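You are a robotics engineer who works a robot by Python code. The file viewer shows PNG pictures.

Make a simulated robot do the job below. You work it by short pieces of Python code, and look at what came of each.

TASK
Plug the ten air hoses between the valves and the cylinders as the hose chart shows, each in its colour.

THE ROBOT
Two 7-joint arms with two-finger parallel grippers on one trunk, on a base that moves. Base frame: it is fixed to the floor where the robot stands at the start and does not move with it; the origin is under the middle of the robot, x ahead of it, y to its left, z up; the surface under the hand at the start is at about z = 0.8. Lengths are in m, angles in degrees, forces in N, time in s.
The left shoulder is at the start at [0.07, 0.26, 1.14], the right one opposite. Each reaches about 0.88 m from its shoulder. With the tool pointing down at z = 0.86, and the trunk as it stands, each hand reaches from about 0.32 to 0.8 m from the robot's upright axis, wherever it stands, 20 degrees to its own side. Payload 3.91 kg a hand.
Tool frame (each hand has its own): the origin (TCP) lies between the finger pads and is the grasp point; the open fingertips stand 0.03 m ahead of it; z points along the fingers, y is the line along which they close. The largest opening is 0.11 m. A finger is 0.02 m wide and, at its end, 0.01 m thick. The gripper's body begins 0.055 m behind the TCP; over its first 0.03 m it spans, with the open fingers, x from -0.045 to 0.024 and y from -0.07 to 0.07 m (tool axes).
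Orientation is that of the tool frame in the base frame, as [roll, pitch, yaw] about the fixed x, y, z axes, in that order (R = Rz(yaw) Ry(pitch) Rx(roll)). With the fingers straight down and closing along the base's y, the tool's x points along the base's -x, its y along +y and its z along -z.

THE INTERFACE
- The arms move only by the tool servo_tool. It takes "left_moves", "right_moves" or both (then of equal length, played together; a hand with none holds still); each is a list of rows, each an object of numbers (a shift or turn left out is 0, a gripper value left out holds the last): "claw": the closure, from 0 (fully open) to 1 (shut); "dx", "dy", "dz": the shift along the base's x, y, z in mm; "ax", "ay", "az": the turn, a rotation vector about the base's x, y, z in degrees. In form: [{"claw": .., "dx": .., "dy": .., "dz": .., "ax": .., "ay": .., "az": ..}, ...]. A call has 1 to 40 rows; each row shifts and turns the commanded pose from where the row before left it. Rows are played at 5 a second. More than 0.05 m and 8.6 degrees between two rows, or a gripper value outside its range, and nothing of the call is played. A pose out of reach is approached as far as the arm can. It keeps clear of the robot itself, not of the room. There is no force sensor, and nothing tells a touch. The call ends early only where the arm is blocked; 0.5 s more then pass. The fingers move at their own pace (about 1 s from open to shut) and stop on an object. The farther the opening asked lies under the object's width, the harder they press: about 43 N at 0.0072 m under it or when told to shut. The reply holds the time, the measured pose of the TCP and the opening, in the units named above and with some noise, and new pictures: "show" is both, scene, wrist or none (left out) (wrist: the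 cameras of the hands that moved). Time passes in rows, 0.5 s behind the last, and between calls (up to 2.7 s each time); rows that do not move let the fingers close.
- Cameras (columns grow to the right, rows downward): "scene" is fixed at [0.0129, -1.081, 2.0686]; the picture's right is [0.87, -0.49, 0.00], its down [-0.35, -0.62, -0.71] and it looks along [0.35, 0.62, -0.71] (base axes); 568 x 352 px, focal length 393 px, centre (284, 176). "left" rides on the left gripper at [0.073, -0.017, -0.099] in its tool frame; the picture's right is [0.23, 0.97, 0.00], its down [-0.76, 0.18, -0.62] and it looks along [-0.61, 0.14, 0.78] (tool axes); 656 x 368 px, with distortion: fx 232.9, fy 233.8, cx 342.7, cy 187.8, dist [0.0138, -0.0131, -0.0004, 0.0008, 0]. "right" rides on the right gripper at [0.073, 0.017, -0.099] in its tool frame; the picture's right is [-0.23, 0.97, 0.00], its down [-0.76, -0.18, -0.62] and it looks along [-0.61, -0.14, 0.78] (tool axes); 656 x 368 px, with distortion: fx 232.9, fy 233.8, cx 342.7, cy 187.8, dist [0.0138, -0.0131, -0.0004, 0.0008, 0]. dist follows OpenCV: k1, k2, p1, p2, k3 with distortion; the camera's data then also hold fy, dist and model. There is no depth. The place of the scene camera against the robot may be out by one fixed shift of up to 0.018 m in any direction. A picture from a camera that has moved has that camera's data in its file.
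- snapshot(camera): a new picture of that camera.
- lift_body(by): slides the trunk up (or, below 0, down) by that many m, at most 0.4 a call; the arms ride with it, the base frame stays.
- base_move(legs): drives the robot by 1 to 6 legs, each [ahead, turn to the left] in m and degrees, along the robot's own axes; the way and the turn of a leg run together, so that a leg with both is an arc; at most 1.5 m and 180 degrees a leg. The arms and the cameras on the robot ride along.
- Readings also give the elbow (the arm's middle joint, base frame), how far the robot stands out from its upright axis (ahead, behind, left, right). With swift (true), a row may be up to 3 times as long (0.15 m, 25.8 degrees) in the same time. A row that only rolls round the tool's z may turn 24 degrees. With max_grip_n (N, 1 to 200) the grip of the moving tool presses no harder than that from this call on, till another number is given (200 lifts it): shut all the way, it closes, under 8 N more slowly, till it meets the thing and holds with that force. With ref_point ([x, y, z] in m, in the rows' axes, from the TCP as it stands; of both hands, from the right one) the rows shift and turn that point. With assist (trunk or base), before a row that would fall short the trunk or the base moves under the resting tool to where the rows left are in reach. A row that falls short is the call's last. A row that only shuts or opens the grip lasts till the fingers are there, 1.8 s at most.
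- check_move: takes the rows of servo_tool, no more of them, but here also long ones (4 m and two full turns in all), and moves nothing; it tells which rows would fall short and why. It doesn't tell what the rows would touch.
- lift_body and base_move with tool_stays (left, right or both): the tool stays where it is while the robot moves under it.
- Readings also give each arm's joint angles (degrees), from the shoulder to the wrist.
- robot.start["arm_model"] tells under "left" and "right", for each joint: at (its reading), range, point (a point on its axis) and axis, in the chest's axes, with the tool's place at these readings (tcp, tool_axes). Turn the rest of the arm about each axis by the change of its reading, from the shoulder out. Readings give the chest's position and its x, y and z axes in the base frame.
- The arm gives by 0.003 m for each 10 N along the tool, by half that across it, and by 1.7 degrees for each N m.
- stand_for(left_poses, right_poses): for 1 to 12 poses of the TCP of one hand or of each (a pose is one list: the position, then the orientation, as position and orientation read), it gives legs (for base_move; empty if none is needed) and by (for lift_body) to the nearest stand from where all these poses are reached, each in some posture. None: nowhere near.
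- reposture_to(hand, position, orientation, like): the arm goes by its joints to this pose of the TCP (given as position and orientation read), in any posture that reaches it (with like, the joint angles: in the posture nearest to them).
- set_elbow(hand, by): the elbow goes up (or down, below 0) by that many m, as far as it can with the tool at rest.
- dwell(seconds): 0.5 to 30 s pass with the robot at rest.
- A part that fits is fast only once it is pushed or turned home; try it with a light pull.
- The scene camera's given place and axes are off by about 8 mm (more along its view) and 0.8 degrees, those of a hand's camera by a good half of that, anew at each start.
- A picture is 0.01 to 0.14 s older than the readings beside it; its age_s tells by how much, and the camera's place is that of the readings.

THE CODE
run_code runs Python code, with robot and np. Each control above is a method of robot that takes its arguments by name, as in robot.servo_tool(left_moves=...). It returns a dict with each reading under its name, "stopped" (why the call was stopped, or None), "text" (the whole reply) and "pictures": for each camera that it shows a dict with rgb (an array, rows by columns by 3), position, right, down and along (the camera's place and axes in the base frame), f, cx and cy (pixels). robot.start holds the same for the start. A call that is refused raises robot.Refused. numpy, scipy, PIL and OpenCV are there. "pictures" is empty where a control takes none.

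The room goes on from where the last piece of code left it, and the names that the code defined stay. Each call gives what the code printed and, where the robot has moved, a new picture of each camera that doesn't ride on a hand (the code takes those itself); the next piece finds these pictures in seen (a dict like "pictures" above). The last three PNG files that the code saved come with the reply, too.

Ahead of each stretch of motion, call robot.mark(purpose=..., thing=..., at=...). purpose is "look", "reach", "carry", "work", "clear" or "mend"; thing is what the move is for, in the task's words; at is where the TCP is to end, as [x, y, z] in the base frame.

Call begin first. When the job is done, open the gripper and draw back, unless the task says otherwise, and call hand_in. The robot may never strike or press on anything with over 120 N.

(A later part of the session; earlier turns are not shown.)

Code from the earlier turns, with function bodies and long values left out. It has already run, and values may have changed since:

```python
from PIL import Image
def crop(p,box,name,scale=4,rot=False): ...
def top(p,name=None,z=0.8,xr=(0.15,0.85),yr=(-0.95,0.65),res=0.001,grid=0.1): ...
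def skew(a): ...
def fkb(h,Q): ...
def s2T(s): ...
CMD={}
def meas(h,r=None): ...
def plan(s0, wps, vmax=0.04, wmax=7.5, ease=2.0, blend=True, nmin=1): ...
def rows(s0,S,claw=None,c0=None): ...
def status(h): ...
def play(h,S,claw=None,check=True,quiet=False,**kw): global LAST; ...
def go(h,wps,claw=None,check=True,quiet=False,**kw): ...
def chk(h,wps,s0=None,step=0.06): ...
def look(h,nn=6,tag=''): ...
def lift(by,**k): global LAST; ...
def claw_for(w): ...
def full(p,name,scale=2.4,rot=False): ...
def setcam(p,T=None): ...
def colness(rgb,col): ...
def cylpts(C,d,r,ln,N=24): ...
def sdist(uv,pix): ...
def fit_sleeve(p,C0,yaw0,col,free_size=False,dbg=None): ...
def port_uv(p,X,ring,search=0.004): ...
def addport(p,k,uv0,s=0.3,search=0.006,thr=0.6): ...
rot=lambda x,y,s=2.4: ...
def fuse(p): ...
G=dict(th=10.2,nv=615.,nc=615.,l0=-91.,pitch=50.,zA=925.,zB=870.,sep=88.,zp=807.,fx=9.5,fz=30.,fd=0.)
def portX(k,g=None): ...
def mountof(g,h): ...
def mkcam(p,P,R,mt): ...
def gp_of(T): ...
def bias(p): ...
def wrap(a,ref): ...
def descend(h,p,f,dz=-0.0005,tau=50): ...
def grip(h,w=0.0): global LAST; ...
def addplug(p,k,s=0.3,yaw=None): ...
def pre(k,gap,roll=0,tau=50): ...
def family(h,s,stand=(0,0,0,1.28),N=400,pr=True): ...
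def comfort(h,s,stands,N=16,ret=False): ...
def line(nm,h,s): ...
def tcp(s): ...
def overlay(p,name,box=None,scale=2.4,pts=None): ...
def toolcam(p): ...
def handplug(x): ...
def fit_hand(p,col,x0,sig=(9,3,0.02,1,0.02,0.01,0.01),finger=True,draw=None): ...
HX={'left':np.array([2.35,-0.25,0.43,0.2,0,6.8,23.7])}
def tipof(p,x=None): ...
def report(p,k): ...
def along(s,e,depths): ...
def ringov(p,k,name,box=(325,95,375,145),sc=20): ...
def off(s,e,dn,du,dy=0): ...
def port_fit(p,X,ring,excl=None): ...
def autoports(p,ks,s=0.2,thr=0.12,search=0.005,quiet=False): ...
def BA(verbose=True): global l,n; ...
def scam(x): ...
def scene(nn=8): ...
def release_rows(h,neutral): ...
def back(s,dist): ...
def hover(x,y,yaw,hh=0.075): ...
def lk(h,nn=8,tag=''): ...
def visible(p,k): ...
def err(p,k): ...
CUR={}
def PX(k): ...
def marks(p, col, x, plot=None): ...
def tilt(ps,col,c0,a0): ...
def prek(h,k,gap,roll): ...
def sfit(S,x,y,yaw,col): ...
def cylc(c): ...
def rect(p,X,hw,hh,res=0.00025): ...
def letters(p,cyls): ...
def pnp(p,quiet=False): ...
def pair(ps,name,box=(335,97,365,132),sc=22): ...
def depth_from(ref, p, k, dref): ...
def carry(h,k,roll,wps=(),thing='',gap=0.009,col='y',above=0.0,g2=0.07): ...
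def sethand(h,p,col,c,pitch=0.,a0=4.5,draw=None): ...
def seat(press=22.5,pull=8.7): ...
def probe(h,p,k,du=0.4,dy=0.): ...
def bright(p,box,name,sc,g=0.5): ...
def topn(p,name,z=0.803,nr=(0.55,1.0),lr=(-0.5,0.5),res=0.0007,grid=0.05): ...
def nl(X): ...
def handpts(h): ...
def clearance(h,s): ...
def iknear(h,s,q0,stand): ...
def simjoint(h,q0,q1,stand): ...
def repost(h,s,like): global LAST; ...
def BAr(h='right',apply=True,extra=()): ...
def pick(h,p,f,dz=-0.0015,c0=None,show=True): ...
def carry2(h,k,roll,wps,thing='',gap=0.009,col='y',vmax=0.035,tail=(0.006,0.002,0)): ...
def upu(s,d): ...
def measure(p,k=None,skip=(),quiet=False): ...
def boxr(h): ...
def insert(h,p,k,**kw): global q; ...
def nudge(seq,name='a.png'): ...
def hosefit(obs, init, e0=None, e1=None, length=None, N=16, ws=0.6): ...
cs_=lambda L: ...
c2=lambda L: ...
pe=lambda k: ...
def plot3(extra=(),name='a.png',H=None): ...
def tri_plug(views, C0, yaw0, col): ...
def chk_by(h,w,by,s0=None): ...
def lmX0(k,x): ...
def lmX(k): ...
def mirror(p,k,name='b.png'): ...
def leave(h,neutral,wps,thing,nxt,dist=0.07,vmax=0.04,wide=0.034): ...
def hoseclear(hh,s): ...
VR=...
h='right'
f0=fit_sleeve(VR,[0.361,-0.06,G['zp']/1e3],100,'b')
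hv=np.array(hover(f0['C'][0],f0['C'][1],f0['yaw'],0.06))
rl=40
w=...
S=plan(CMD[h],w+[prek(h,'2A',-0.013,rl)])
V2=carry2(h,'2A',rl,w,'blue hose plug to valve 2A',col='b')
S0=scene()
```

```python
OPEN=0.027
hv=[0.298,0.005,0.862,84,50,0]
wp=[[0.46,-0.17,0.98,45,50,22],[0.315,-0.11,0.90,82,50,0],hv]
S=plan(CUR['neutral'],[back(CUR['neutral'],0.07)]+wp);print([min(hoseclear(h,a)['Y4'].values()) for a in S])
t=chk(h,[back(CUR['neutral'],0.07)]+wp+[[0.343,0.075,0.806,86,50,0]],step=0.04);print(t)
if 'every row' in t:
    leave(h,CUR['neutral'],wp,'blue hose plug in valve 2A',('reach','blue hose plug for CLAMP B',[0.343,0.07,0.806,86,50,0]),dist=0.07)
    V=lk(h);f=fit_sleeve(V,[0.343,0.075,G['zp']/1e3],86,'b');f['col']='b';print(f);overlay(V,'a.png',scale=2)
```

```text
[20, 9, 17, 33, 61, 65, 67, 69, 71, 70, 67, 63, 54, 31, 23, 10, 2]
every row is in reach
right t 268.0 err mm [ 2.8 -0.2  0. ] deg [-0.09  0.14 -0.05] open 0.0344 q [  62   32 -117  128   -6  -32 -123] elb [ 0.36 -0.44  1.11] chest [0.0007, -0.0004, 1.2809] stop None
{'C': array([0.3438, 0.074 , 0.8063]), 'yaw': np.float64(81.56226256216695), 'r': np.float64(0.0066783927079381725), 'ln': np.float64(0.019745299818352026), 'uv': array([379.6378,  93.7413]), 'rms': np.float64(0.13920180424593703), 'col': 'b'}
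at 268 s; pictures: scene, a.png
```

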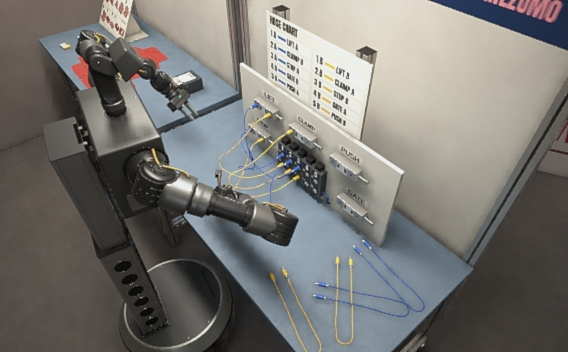

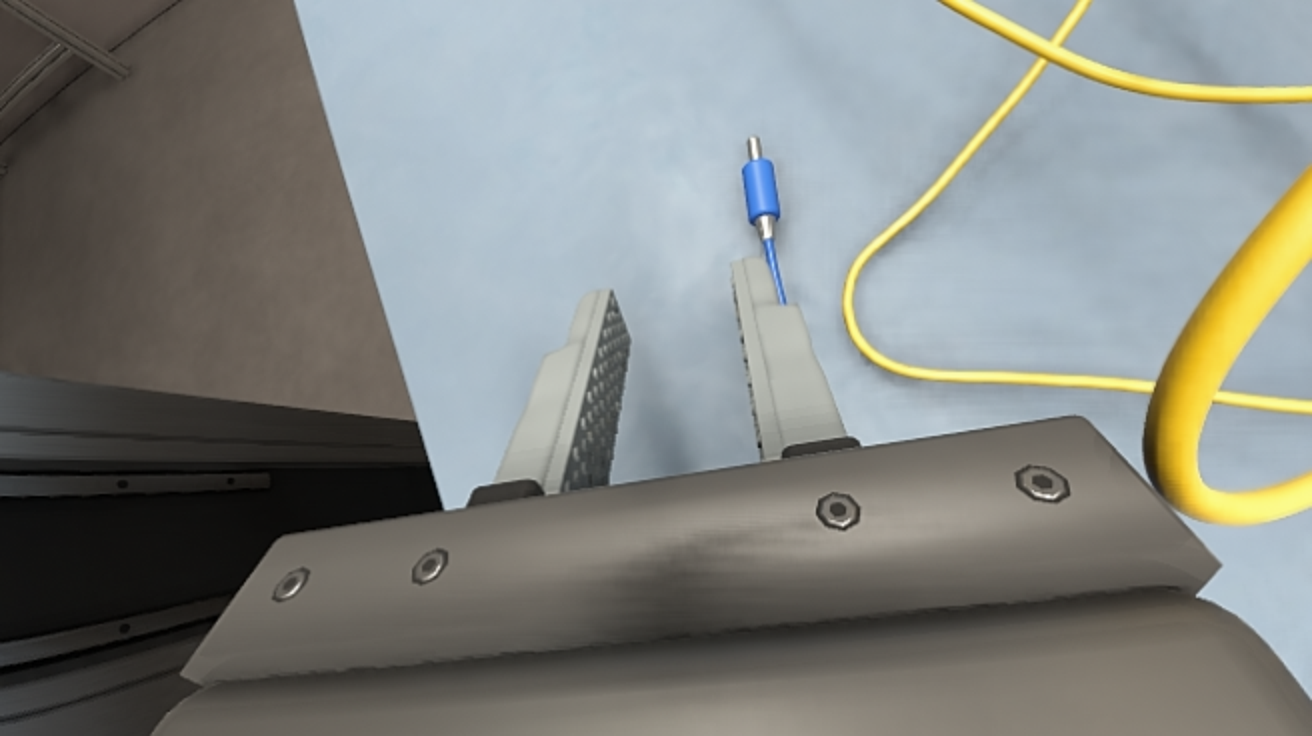

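```python
Va,Vb=pick(h,V,f)
overlay(Vb,'b.png',scale=2)
for rl in(30,38):
    w=[[0.305,0.055,0.85,82,50,0],[0.29,-0.08,0.90,82,50,0],[0.47,-0.2,1.02,50,50,rl*0.6],prek(h,'CLAMPB',0.06,rl)]
    S=plan(CMD[h],w+[prek(h,'CLAMPB',-0.013,rl)]);print([min(hoseclear(h,a)['Y4'].values()) for a in S])
    print(rl,chk(h,w+[prek(h,'CLAMPB',-0.022,rl)],step=0.04),clearance(h,prek(h,'CLAMPB',-0.013,rl)))
```

```text
right t 270.2 err mm [ 1.3 -0.   3. ] deg [0.13 0.18 0.17] open 0.0344 q [  57   21 -114  110   -5  -27 -122] elb [ 0.37 -0.37  1.07] chest [0.0002, -0.0004, 1.281] stop None
right t 270.9 err mm [-0.3 -2.3  1.6] deg [ 0.5  -0.01 -0.39] open 0.0124 q [  56   22 -114  110   -4  -28 -122] elb [ 0.37 -0.37  1.07] chest [0.0003, -0.0004, 1.2809] stop None
from readings [ 6.98  1.14 -0.38]
tilt [ 0.55 -1.05] a [4.   4.82]
hand [ 4.63  0.04 -0.23  0.13 -0.25  6.97 24.03] 0.066
[-18, -15, -8, 9, 25, 32, 50, 59, 65, 74, 83, 87, 86, 83, 75, 67, 62, 60, 62, 64]
30 every row is in reach {'panel': np.float64(0.037), 'wall': np.float64(0.236), 'table': np.float64(0.27)}
[-17, -15, -8, 10, 25, 33, 51, 59, 66, 76, 84, 88, 87, 84, 76, 69, 64, 63, 64, 67]
38 every row is in reach {'panel': np.float64(0.037), 'wall': np.float64(0.236), 'table': np.float64(0.268)}
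at 271 s; pictures: scene, a.png, b.png
```

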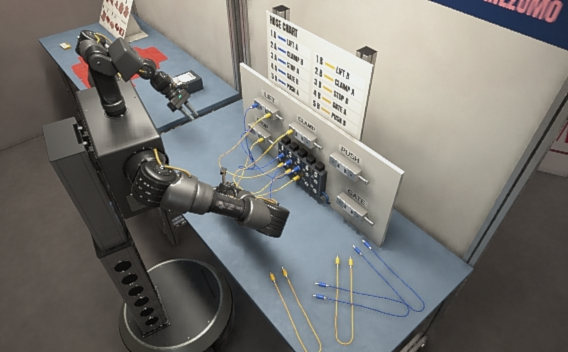

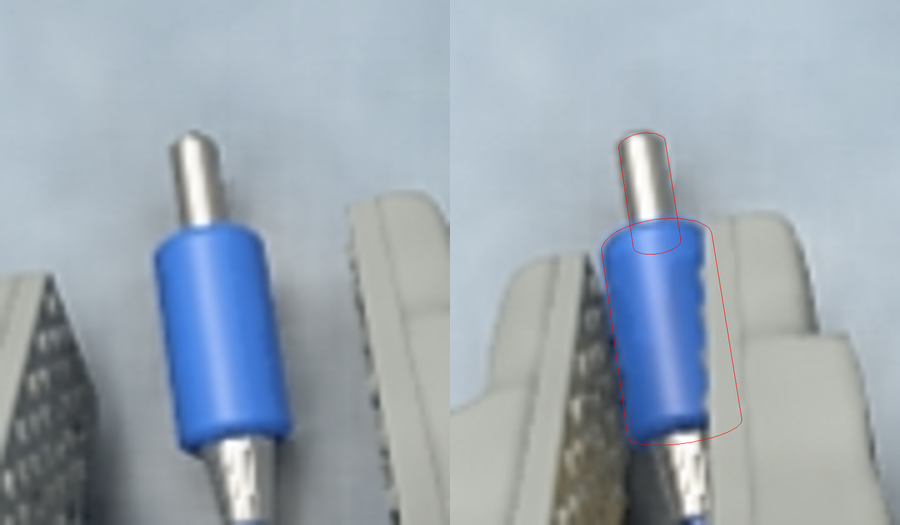

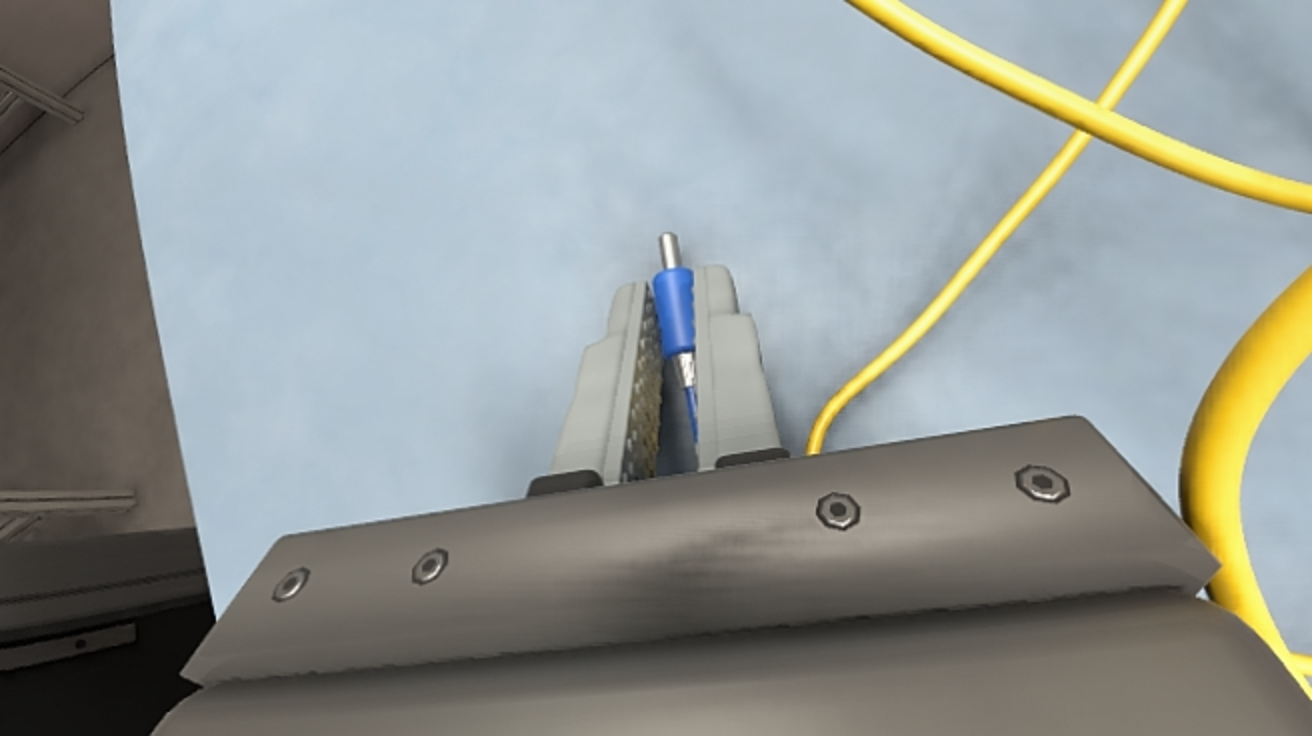

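```python
rl=30
w=[[0.305,0.055,0.85,82,50,0],[0.29,-0.08,0.90,82,50,0],[0.47,-0.2,1.02,50,50,rl*0.6],prek(h,'CLAMPB',0.06,rl)]
V2=carry2(h,'CLAMPB',rl,w,'blue hose plug to CLAMP B',col='b')
```

```text
right t 276.1 err mm [0.5 0.2 0.2] deg [ 0.06 -0.08  0.02] open 0.0124 q [ 100   43 -109  119  -28  -34  -26] elb [ 0.36 -0.49  1.32] chest [0.0008, -0.0, 1.2812] stop None
128 ['4A[-0.8  0.2]q0.09r3.55', '5A[-1.   0.3]q0.09r3.65', 'CLAMPB[0.4 0.3]q0.05r3.40']
   ['A@CLAMP[0.3 0. ]0.97', 'B@CLAMP[0.3 0.2]0.98']
   pnp e [-0.13 -0.29  0.69 -0.11 -0.02  0.01] n 5 rms 0.45 sd_u 0.28
hand [ 2.12 -0.12 -0.23  0.42 -0.25  6.97 28.8 ] 0.1
CLAMPB port-tip n 10.63 u -1.61 y 0.14 | axis l -0.30 z -0.16
at 277 s; pictures: scene, a.png, b.png
```

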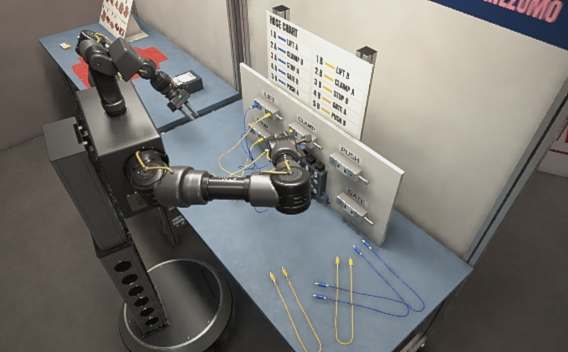

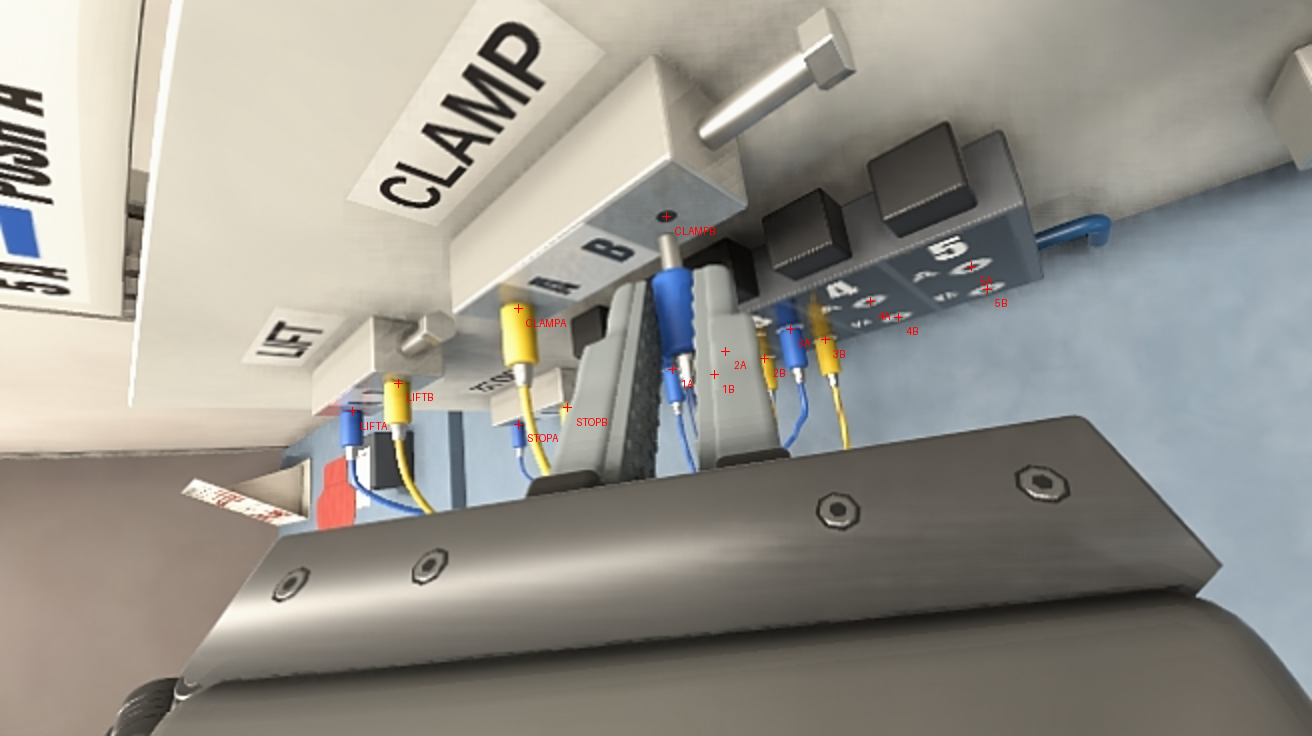

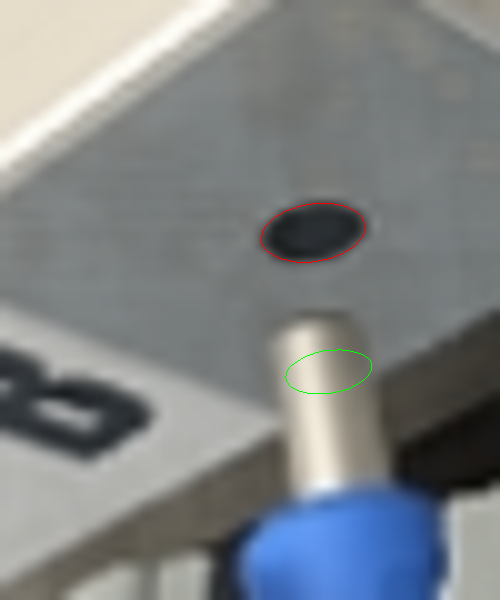

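```python
HX[h]=np.array([4.5,-0.02,-0.23,0.15,-0.25,6.97,24.0])
for i in range(3):
    V2=lk(h,8,'pre CLAMPB');measure(V2,quiet=True);err(V2,'CLAMPB')
ringov(V2,'CLAMPB','b.png',(308,85,358,145),10)
```

```text
['A@CLAMP[0.3 0. ]0.97', 'B@CLAMP[0.3 0.2]0.99']
   pnp e [-0.13 -0.31  0.68 -0.11 -0.02  0.01] n 5 rms 0.44 sd_u 0.28
CLAMPB port-tip n 8.26 u -1.63 y 0.14 | axis l -0.06 z -0.02
   ['A@CLAMP[0.3 0. ]0.97', 'B@CLAMP[0.3 0.2]0.99']
   pnp e [-0.13 -0.32  0.68 -0.11 -0.02  0.01] n 5 rms 0.44 sd_u 0.28
CLAMPB port-tip n 8.27 u -1.63 y 0.14 | axis l -0.06 z -0.02
   ['A@CLAMP[0.3 0. ]0.97', 'B@CLAMP[0.3 0.2]0.99']
   pnp e [-0.13 -0.32  0.68 -0.11 -0.02  0.01] n 5 rms 0.44 sd_u 0.28
CLAMPB port-tip n 8.27 u -1.63 y 0.14 | axis l -0.06 z -0.02
at 277 s; pictures: b.png
```

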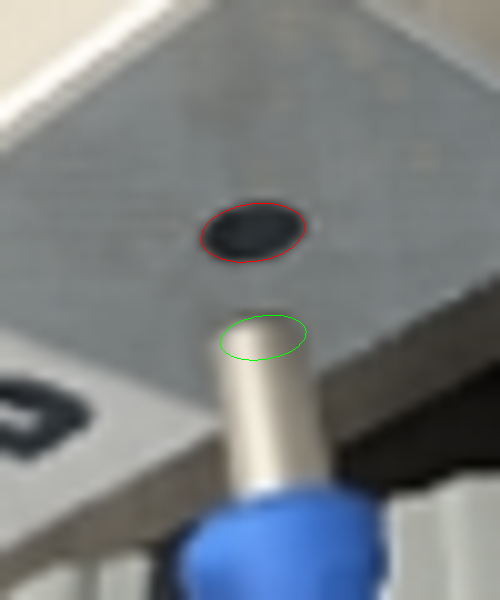

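```python
insert(h,V2,'CLAMPB',du=0.35)
```

```text
CLAMPB port-tip n 8.27 u -1.63 y 0.14 | axis l -0.06 z -0.02
right t 278.5 err mm [-0.5 -1.5  1.4] deg [ 0.17 -0.23  0.26] open 0.0124 q [  99   42 -108  116  -27  -32  -28] elb [ 0.37 -0.49  1.32] chest [-0.0015, 0.0003, 1.281] stop None
   ['A@CLAMP[-0.6 -0.1]0.97', 'B@CLAMP[-0.8 -0.1]0.88']
   pnp e [-0.17 -0.65 -0.06 -0.02  0.01 -0.01] n 4 rms 0.24 sd_u 0.36
CLAMPB port-tip n -3.27 u -0.94 y -0.83 | axis l 0.11 z 0.18
   ['A@CLAMP[-1.2 -1.1]0.94', 'B@CLAMP rej0.38']
   pnp e [-0.94 -1.19 -0.22 -0.04  0.02 -0.  ] n 3 rms 0.27 sd_u 0.41
CLAMPB port-tip n -13.25 u -0.88 y -0.65 | axis l 0.49 z -0.32
right t 280.7 err mm [5.7 0.7 1.6] deg [ 0.3  -0.49  0.06] open 0.0123 q [  98   42 -108  115  -27  -32  -28] elb [ 0.37 -0.49  1.32] chest [0.0018, 0.0002, 1.2814] stop None
   ['A@CLAMP[-1.5 -0.4]0.96', 'B@CLAMP rej0.38']
   pnp e [-0.5  -1.68 -0.16 -0.04  0.01 -0.  ] n 3 rms 0.36 sd_u 0.42
CLAMPB port-tip n -13.21 u -0.78 y -0.54 | axis l -0.08 z 0.43
depth pressed 13.25 pulled 13.21 HOLDS
at 281 s; pictures: scene, c.png
```

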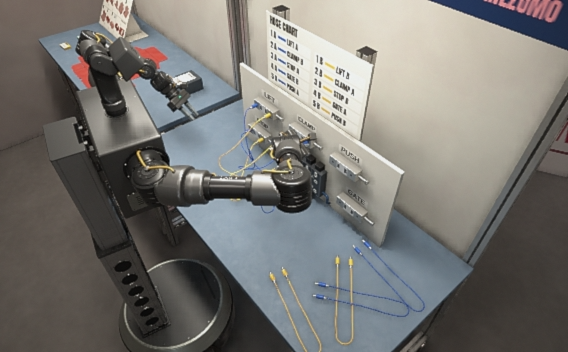

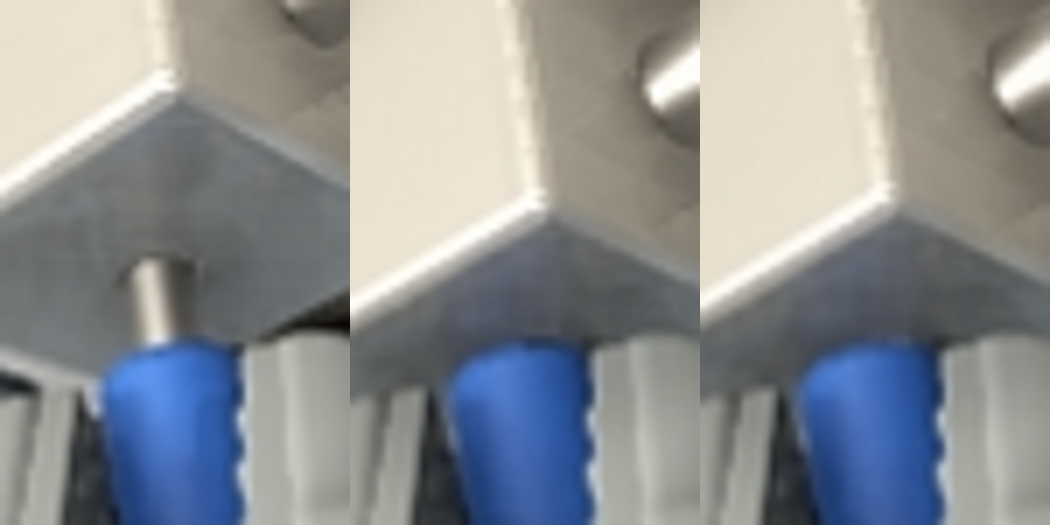

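```python
import time
zp=G['zp']/1e3
REQ={'B1a':[0.476,-0.536,zp,138,50,0],'B1b':[0.444,-0.571,zp,138,50,0],'Y2a':[0.621,-0.508,zp,55,50,0],'B2b':[0.672,-0.481,zp,94,50,0],'Y1a':[0.3856,-0.4244,zp,84,50,0],'Y1b':[0.3374,-0.4195,zp,95,50,0],
 '4B':pre('4B',-0.02,35),'4Af':pre('4A',0.08,35),'5Af':pre('5A',0.08,15),'GAf':pre('GATEA',0.08,35),'GB':pre('GATEB',-0.02,35),'PAf':pre('PUSHA',0.07,30),'PBf':pre('PUSHB',0.07,35)}
st=[(x,y,a,z) for x in(0,0.08,0.16) for y in(0,-0.1,-0.2,-0.3) for a in(-20,0,20) for z in(1.2,1.28)]
t0=time.time();M=np.array([comfort('right',s,st,N=12) for s in REQ.values()]).T;print(time.time()-t0)
print(list(REQ))
for i in np.argsort(-M.min(1))[:14]: print(st[i],M[i].round(0))
print()
for i,s in enumerate(st):
    if s[1]==0 and s[2]>=0: print(s,M[i].round(0))
S0=scene();Image.fromarray(np.clip(S0['rgb'],0,255).astype(np.uint8)).resize((1420,880),Image.BICUBIC).save('a.png')
```

```text
5.6188695430755615
['B1a', 'B1b', 'Y2a', 'B2b', 'Y1a', 'Y1b', '4B', '4Af', '5Af', 'GAf', 'GB', 'PAf', 'PBf']
(0, -0.3, 20, 1.28) [ 6.  6. 56. 35. 31. 25. 37. 20.  6. 30. 48. 17. 15.]
(0.08, -0.2, 0, 1.2) [ 6.  5. 52. 27. 25. 22. 32. 18.  8. 20. 43. 13. 14.]
(0.08, -0.3, 0, 1.28) [ 5.  7. 52. 33. 32. 26. 26. 20.  6. 32. 50. 22. 18.]
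(0, -0.2, 0, 1.2) [ 4.  7. 52.  9. 36. 31. 39. 29. 21. 35. 59. 29. 31.]
(0, -0.3, 20, 1.2) [ 4.  4. 48. 34. 21. 19. 31. 12.  8. 20. 41. 16. 13.]
(0.16, -0.3, -20, 1.28) [ 4.  6. 48. 29. 31. 26. 10. 14.  4. 33. 45. 14. 21.]
(0.16, -0.1, -20, 1.2) [ 3.  3. 46. 15. 26. 17. 38. 19. 15. 24. 50. 13. 20.]
(0.08, -0.1, 0, 1.2) [ 4.  3. 49. 17. 25. 16. 38. 17. 12. 22. 48. 11. 18.]
(0, -0.2, 20, 1.2) [ 4.  3. 56. 26. 27. 23. 33. 15.  6. 19. 43. 10. 14.]
(0, -0.3, 0, 1.2) [ 2.  4. 54. 26. 33. 30. 24. 27. 18. 37. 59. 35. 32.]
(0.16, -0.3, -20, 1.2) [ 6.  1. 50. 32. 22. 20.  9.  9.  3. 26. 44. 16. 19.]
(0.08, -0.1, 0, 1.28) [ 1.  1. 46.  7. 22. 13. 45. 26. 15. 31. 56. 12. 20.]
(0.08, -0.3, -20, 1.2) [ 5.  1. 50. 19. 35. 32.  5. 10.  4. 37. 39. 21. 36.]
(0.08, -0.3, 0, 1.2) [ 4.  1. 48. 34. 20. 18. 27.  8.  3. 23. 42. 21. 16.]

(0, 0, 0, 1.2) [-1. -1. 39. -1. 21.  8. 53. 28. 26. 44. 61. 31. 43.]
(0, 0, 0, 1.28) [-1. -1. 19. -1. 22.  9. 62. 36. 34. 52. 60. 32. 44.]
(0, 0, 20, 1.2) [ 3.  3. 40. -1. 34. 20. 36. 14. 12. 34. 53. 18. 33.]
(0, 0, 20, 1.28) [-1. -1. 36. -1. 30. 15. 46. 23. 21. 42. 63. 19. 34.]
(0.08, 0, 0, 1.2) [ 1.  0. 43. -1. 15.  2. 37. 14. 12. 30. 58. 16. 29.]
(0.08, 0, 0, 1.28) [ 0.  0. 42. -1. 16.  3. 47. 23. 21. 39. 66. 17. 30.]
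(0.08, 0, 20, 1.2) [ 0.  3. 48.  5. 27. 16. 22. -1. -1. 23. 44. -1. 21.]
(0.08, 0, 20, 1.28) [ 3.  3. 46. -1. 26. 12. 34. 13. 10. 33. 53. -1. 23.]
(0.16, 0, 0, 1.2) [-1. -1. 43. 12. 13.  0. 23. -1. -1. 19. 44. -1. 16.]
(0.16, 0, 0, 1.28) [ 1.  3. 44.  7. 10. -1. 34. 13. 10. 28. 52. -1. 18.]
(0.16, 0, 20, 1.2) [ 0.  2. 40.  3. 18.  2. 11. -1. -1. 15. 37. -1. 10.]
(0.16, 0, 20, 1.28) [ 8. 13. 40. 14. 21.  7. 24. -1. -1. 25. 45. -1. 14.]
at 281 s; pictures: a.png
```

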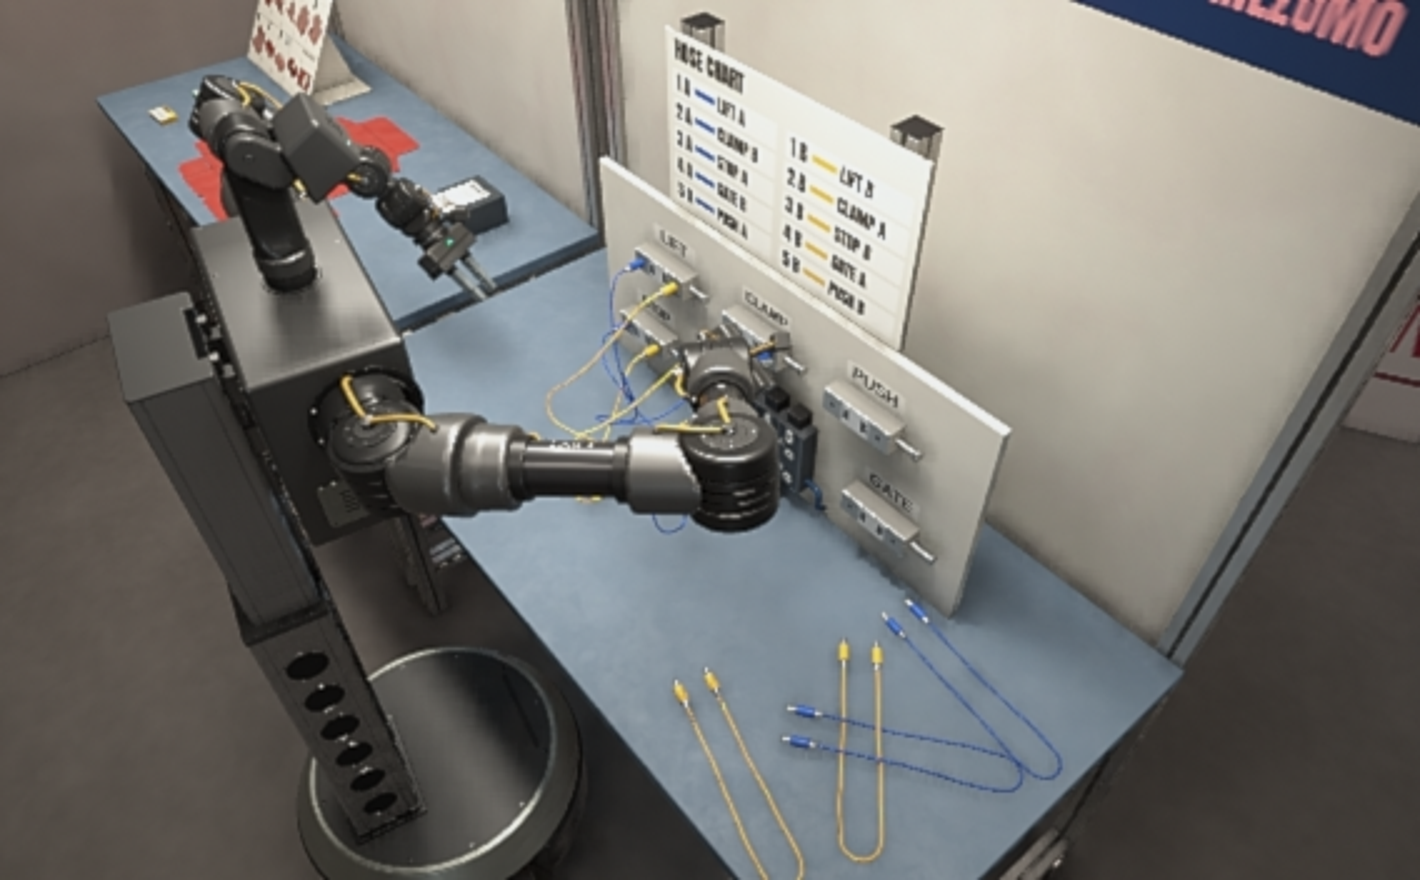

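```python
OPEN=0.034
hv=hover(0.3374,-0.4195,84,0.07)
wp=[[0.52,-0.26,1.11,35,50,20],[0.39,-0.40,0.97,72,50,0],hv]
t=chk(h,[back(CUR['neutral'],0.07)]+wp+[[0.3374,-0.4195,0.806,84,50,0]],step=0.04);print(t)
if 'every row' in t:
    leave(h,CUR['neutral'],wp,'blue hose plug in CLAMP B',('reach','yellow hose plug for valve 4B'),dist=0.07)
    V=lk(h);f=fit_sleeve(V,[0.3374,-0.4195,G['zp']/1e3],84,'y');f['col']='y';print(f);overlay(V,'a.png',scale=2);S0=scene();crop(S0,(200,85,400,260),'c.png',6)
```

```text
every row is in reach
right t 285.6 err mm [ 1.5 -2.2 -0.1] deg [ 0.09 -0.07 -0.08] open 0.0344 q [  82   84 -125   99  -29   40 -156] elb [ 0.13 -0.63  1.25] chest [0.0, -0.0005, 1.2799] stop None
{'C': array([ 0.3389, -0.4222,  0.8063]), 'yaw': np.float64(84.07314999075875), 'r': np.float64(0.007148896451333838), 'ln': np.float64(0.023967193262833898), 'uv': array([352.3554, 169.1155]), 'rms': np.float64(0.11653858516695659), 'col': 'y'}
at 286 s; pictures: scene, a.png, c.png
```

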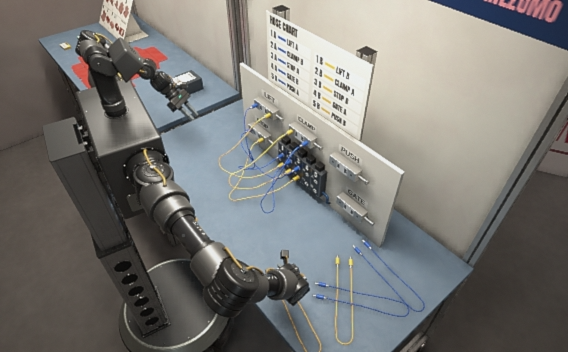

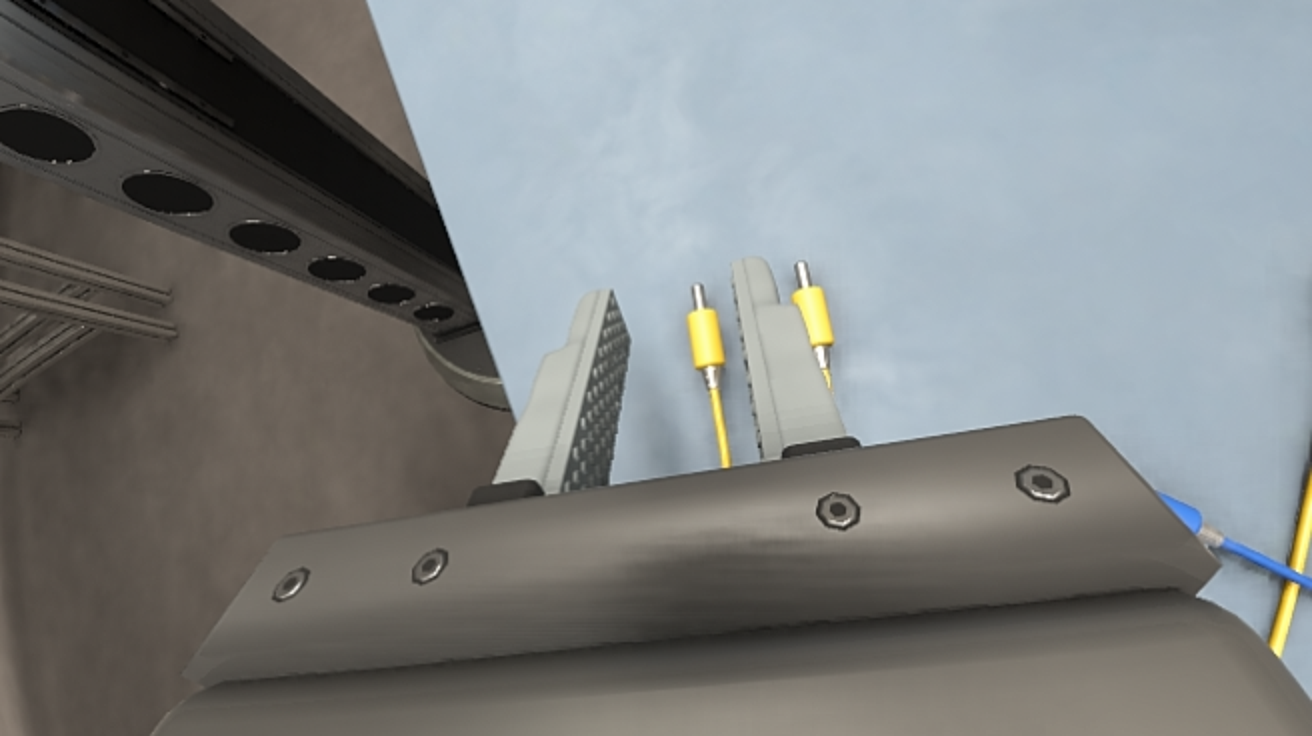

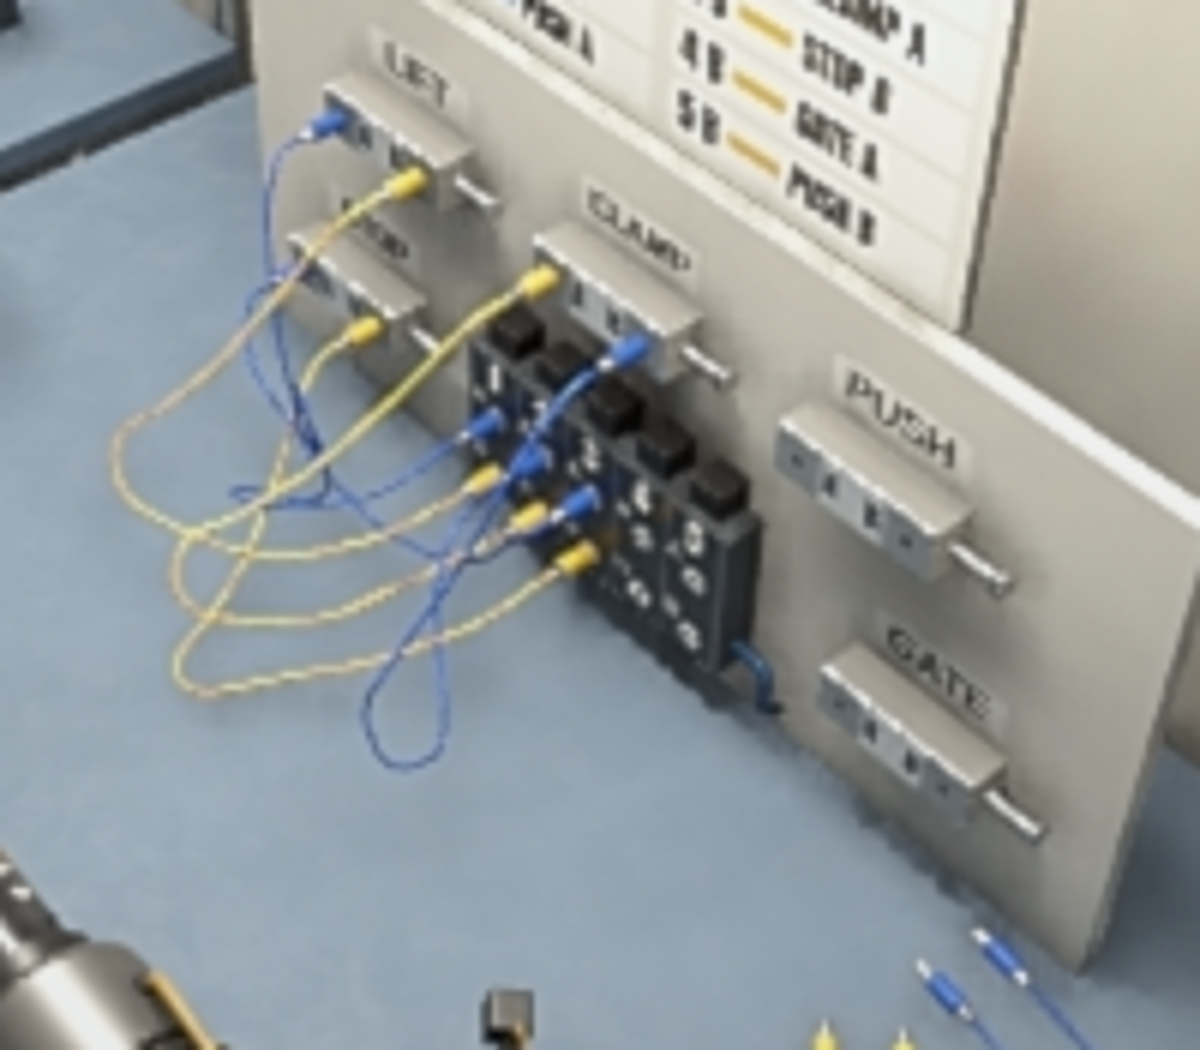

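```python
Va,Vb=pick(h,V,f)
for rl in(40,):
    w=[[0.335,-0.36,0.87,84,50,0],[0.38,-0.24,0.92,65,50,10],upu(prek(h,'4B',0.085,rl),0.06),upu(prek(h,'4B',0.028,rl),0.012)]
    print(rl,chk(h,w+[prek(h,'4B',-0.022,rl)],step=0.04),clearance(h,prek(h,'4B',-0.013,rl)),np.round(w,3))
```

```text
right t 287.3 err mm [ 0.4 -1.5  2.4] deg [ 0.19 -0.08 -0.05] open 0.0344 q [  68   76 -126   90  -12   41 -154] elb [ 0.17 -0.62  1.22] chest [0.0002, 0.0006, 1.2788] stop None
right t 288.0 err mm [ 0.3 -1.5  1.5] deg [ 0.31  0.03 -0.1 ] open 0.0123 q [  68   76 -126   90  -12   41 -154] elb [ 0.17 -0.62  1.22] chest [0.0002, 0.0005, 1.2787] stop None
from readings [ 5.06  0.91 -0.18]
tilt [0.13 0.25] a [5.48 6.48]
hand [ 6.36 -0.19 -0.36 -0.08  0.19  6.96 23.86] 0.063
40 every row is in reach {'panel': np.float64(0.039), 'wall': np.float64(0.238), 'table': np.float64(0.047)} [[ 0.335 -0.36   0.87  84.    50.     0.   ]
 [ 0.38  -0.24   0.92  65.    50.    10.   ]
 [ 0.548 -0.195  0.915 10.074 49.813 40.   ]
 [ 0.598 -0.155  0.878 10.074 49.813 40.   ]]
at 288 s; pictures: scene, a.png
```

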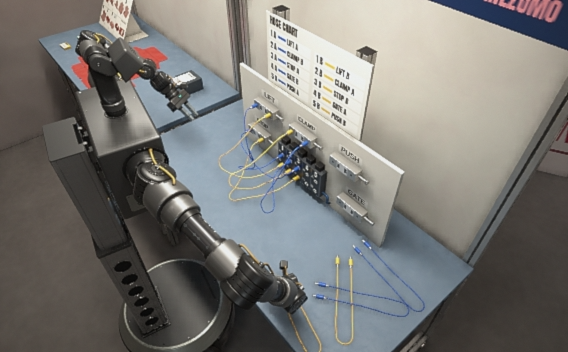

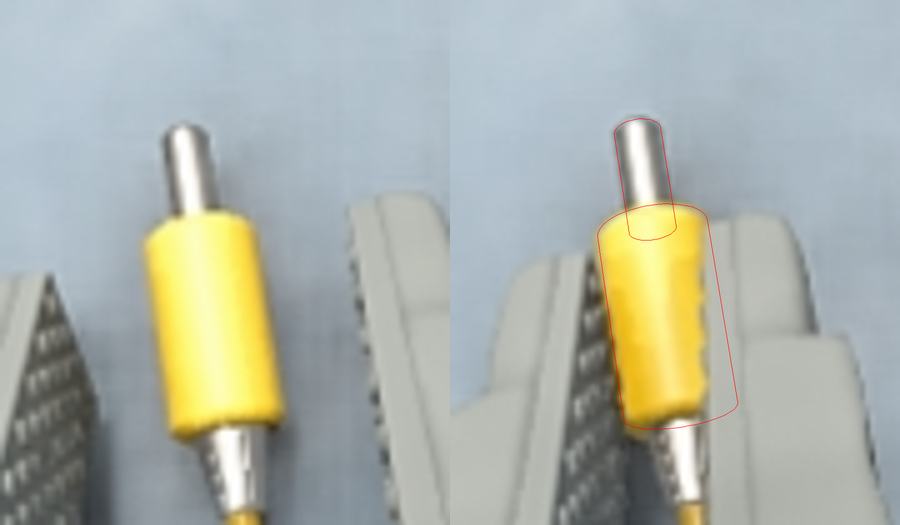

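```python
rl=40
w=[[0.33,-0.36,0.86,86,50,0],[0.355,-0.225,0.915,62,50,10],upu(prek(h,'4B',0.085,rl),0.06),upu(prek(h,'4B',0.028,rl),0.012)]
V2=carry2(h,'4B',rl,w,'yellow hose plug to valve 4B')
if V2: mirror(V2,'4B')
```

```text
right t 292.7 err mm [ 0.3 -0.6 -0.6] deg [ 0.07  0.21 -0.13] open 0.0123 q [  63   42 -106   97    9  -22  -58] elb [ 0.33 -0.49  1.14] chest [0.0003, -0.0003, 1.2828] stop None
138 ['4A[-1.3  1.3]q0.09r3.75', '4B[-1.3  0.7]q0.10r3.73', '5B[-1.9  1.2]q0.09r3.68']
   pnp e [ 0.29 -0.85 -0.31  0.01  0.06 -0.02] n 3 rms 0.38 sd_u 0.11
hand [ 5.99 -0.12 -0.36 -1.18  0.19  6.94 24.17] 0.075
4B port-tip n 8.50 u -0.83 y -1.57 | axis l 0.81 z 0.51
at 293 s; pictures: scene, a.png, b.png
```

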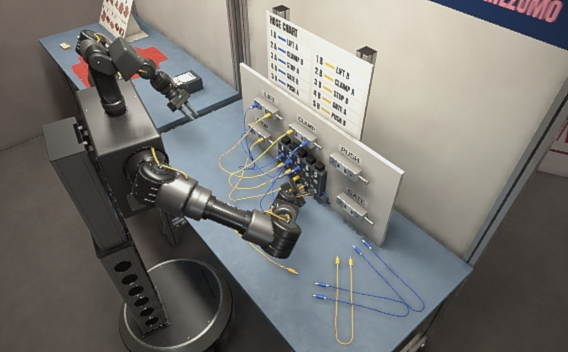

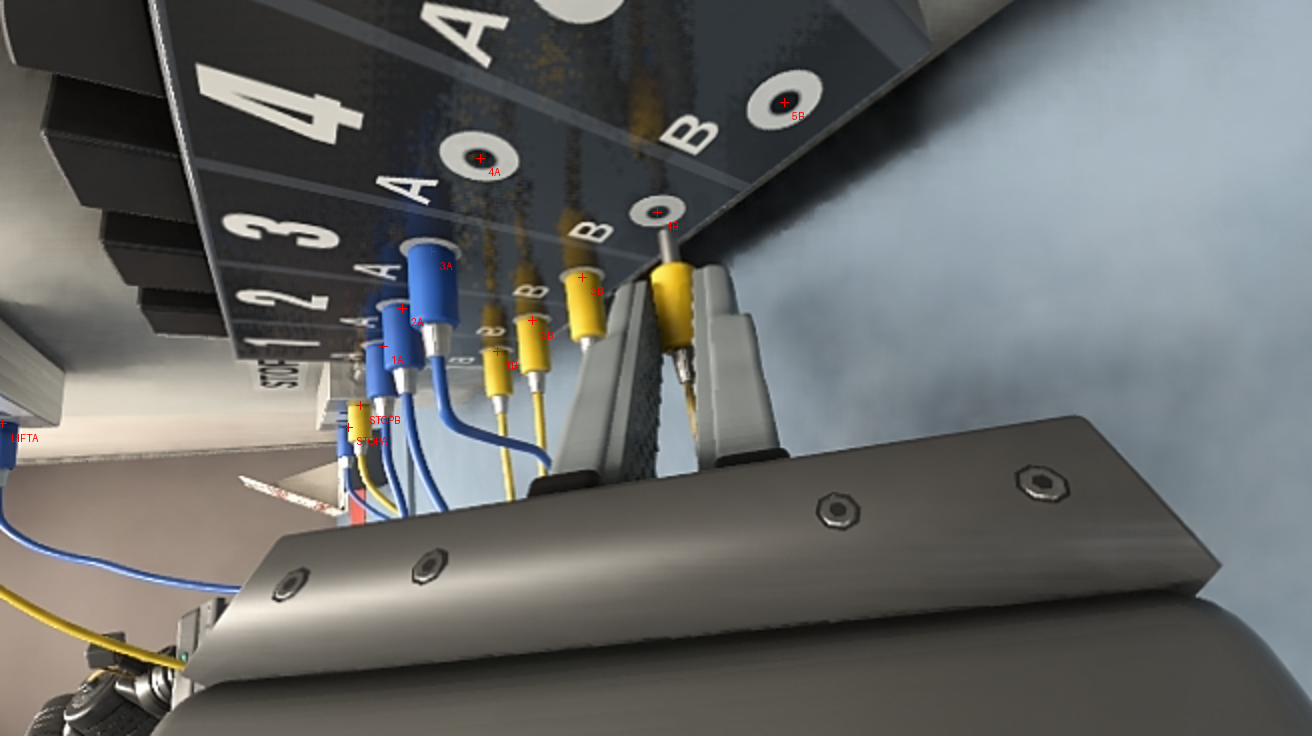

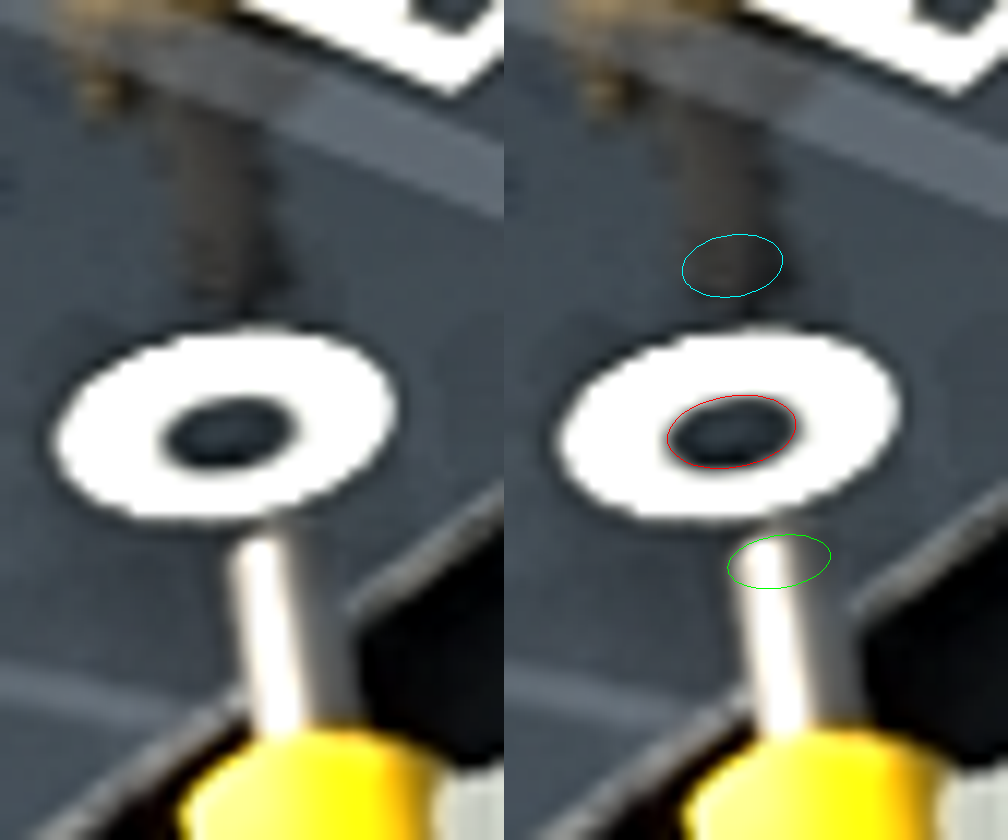

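```python
insert(h,V2,'4B',du=0.3)
S0=scene();top(S0,'a.png',z=0.806,xr=(0.15,0.8),yr=(-0.9,0.1),res=0.0008,grid=0.05)
```

```text
4B port-tip n 8.50 u -0.83 y -1.57 | axis l 0.81 z 0.51
right t 294.4 err mm [-1.5 -1.  -1. ] deg [0.04 0.33 0.02] open 0.0123 q [  64   40 -107   94    8  -20  -56] elb [ 0.34 -0.49  1.14] chest [-0.0015, 0.0004, 1.2811] stop None
   pnp e [ 1.05 -1.    0.42 -0.04  0.04  0.04] n 3 rms 0.67 sd_u 0.12
4B port-tip n -3.64 u -0.05 y 0.34 | axis l 1.02 z 0.40
   pnp e [ 0.6  -0.58 -0.56 -0.04  0.02  0.03] n 3 rms 0.43 sd_u 0.13
4B port-tip n -13.20 u 0.32 y 0.40 | axis l 1.39 z 0.31
right t 296.8 err mm [ 4.2  0.3 -0. ] deg [-0.07 -0.06  0.07] open 0.0123 q [  64   40 -106   93    8  -20  -56] elb [ 0.35 -0.48  1.14] chest [0.0025, 0.0007, 1.2811] stop None
   pnp e [ 0.48 -1.27 -1.32 -0.05  0.02  0.  ] n 3 rms 0.36 sd_u 0.12
4B port-tip n -13.22 u 0.29 y 0.38 | axis l 0.95 z 0.87
depth pressed 13.20 pulled 13.22 HOLDS
at 297 s; pictures: scene, c.png, a.png
```

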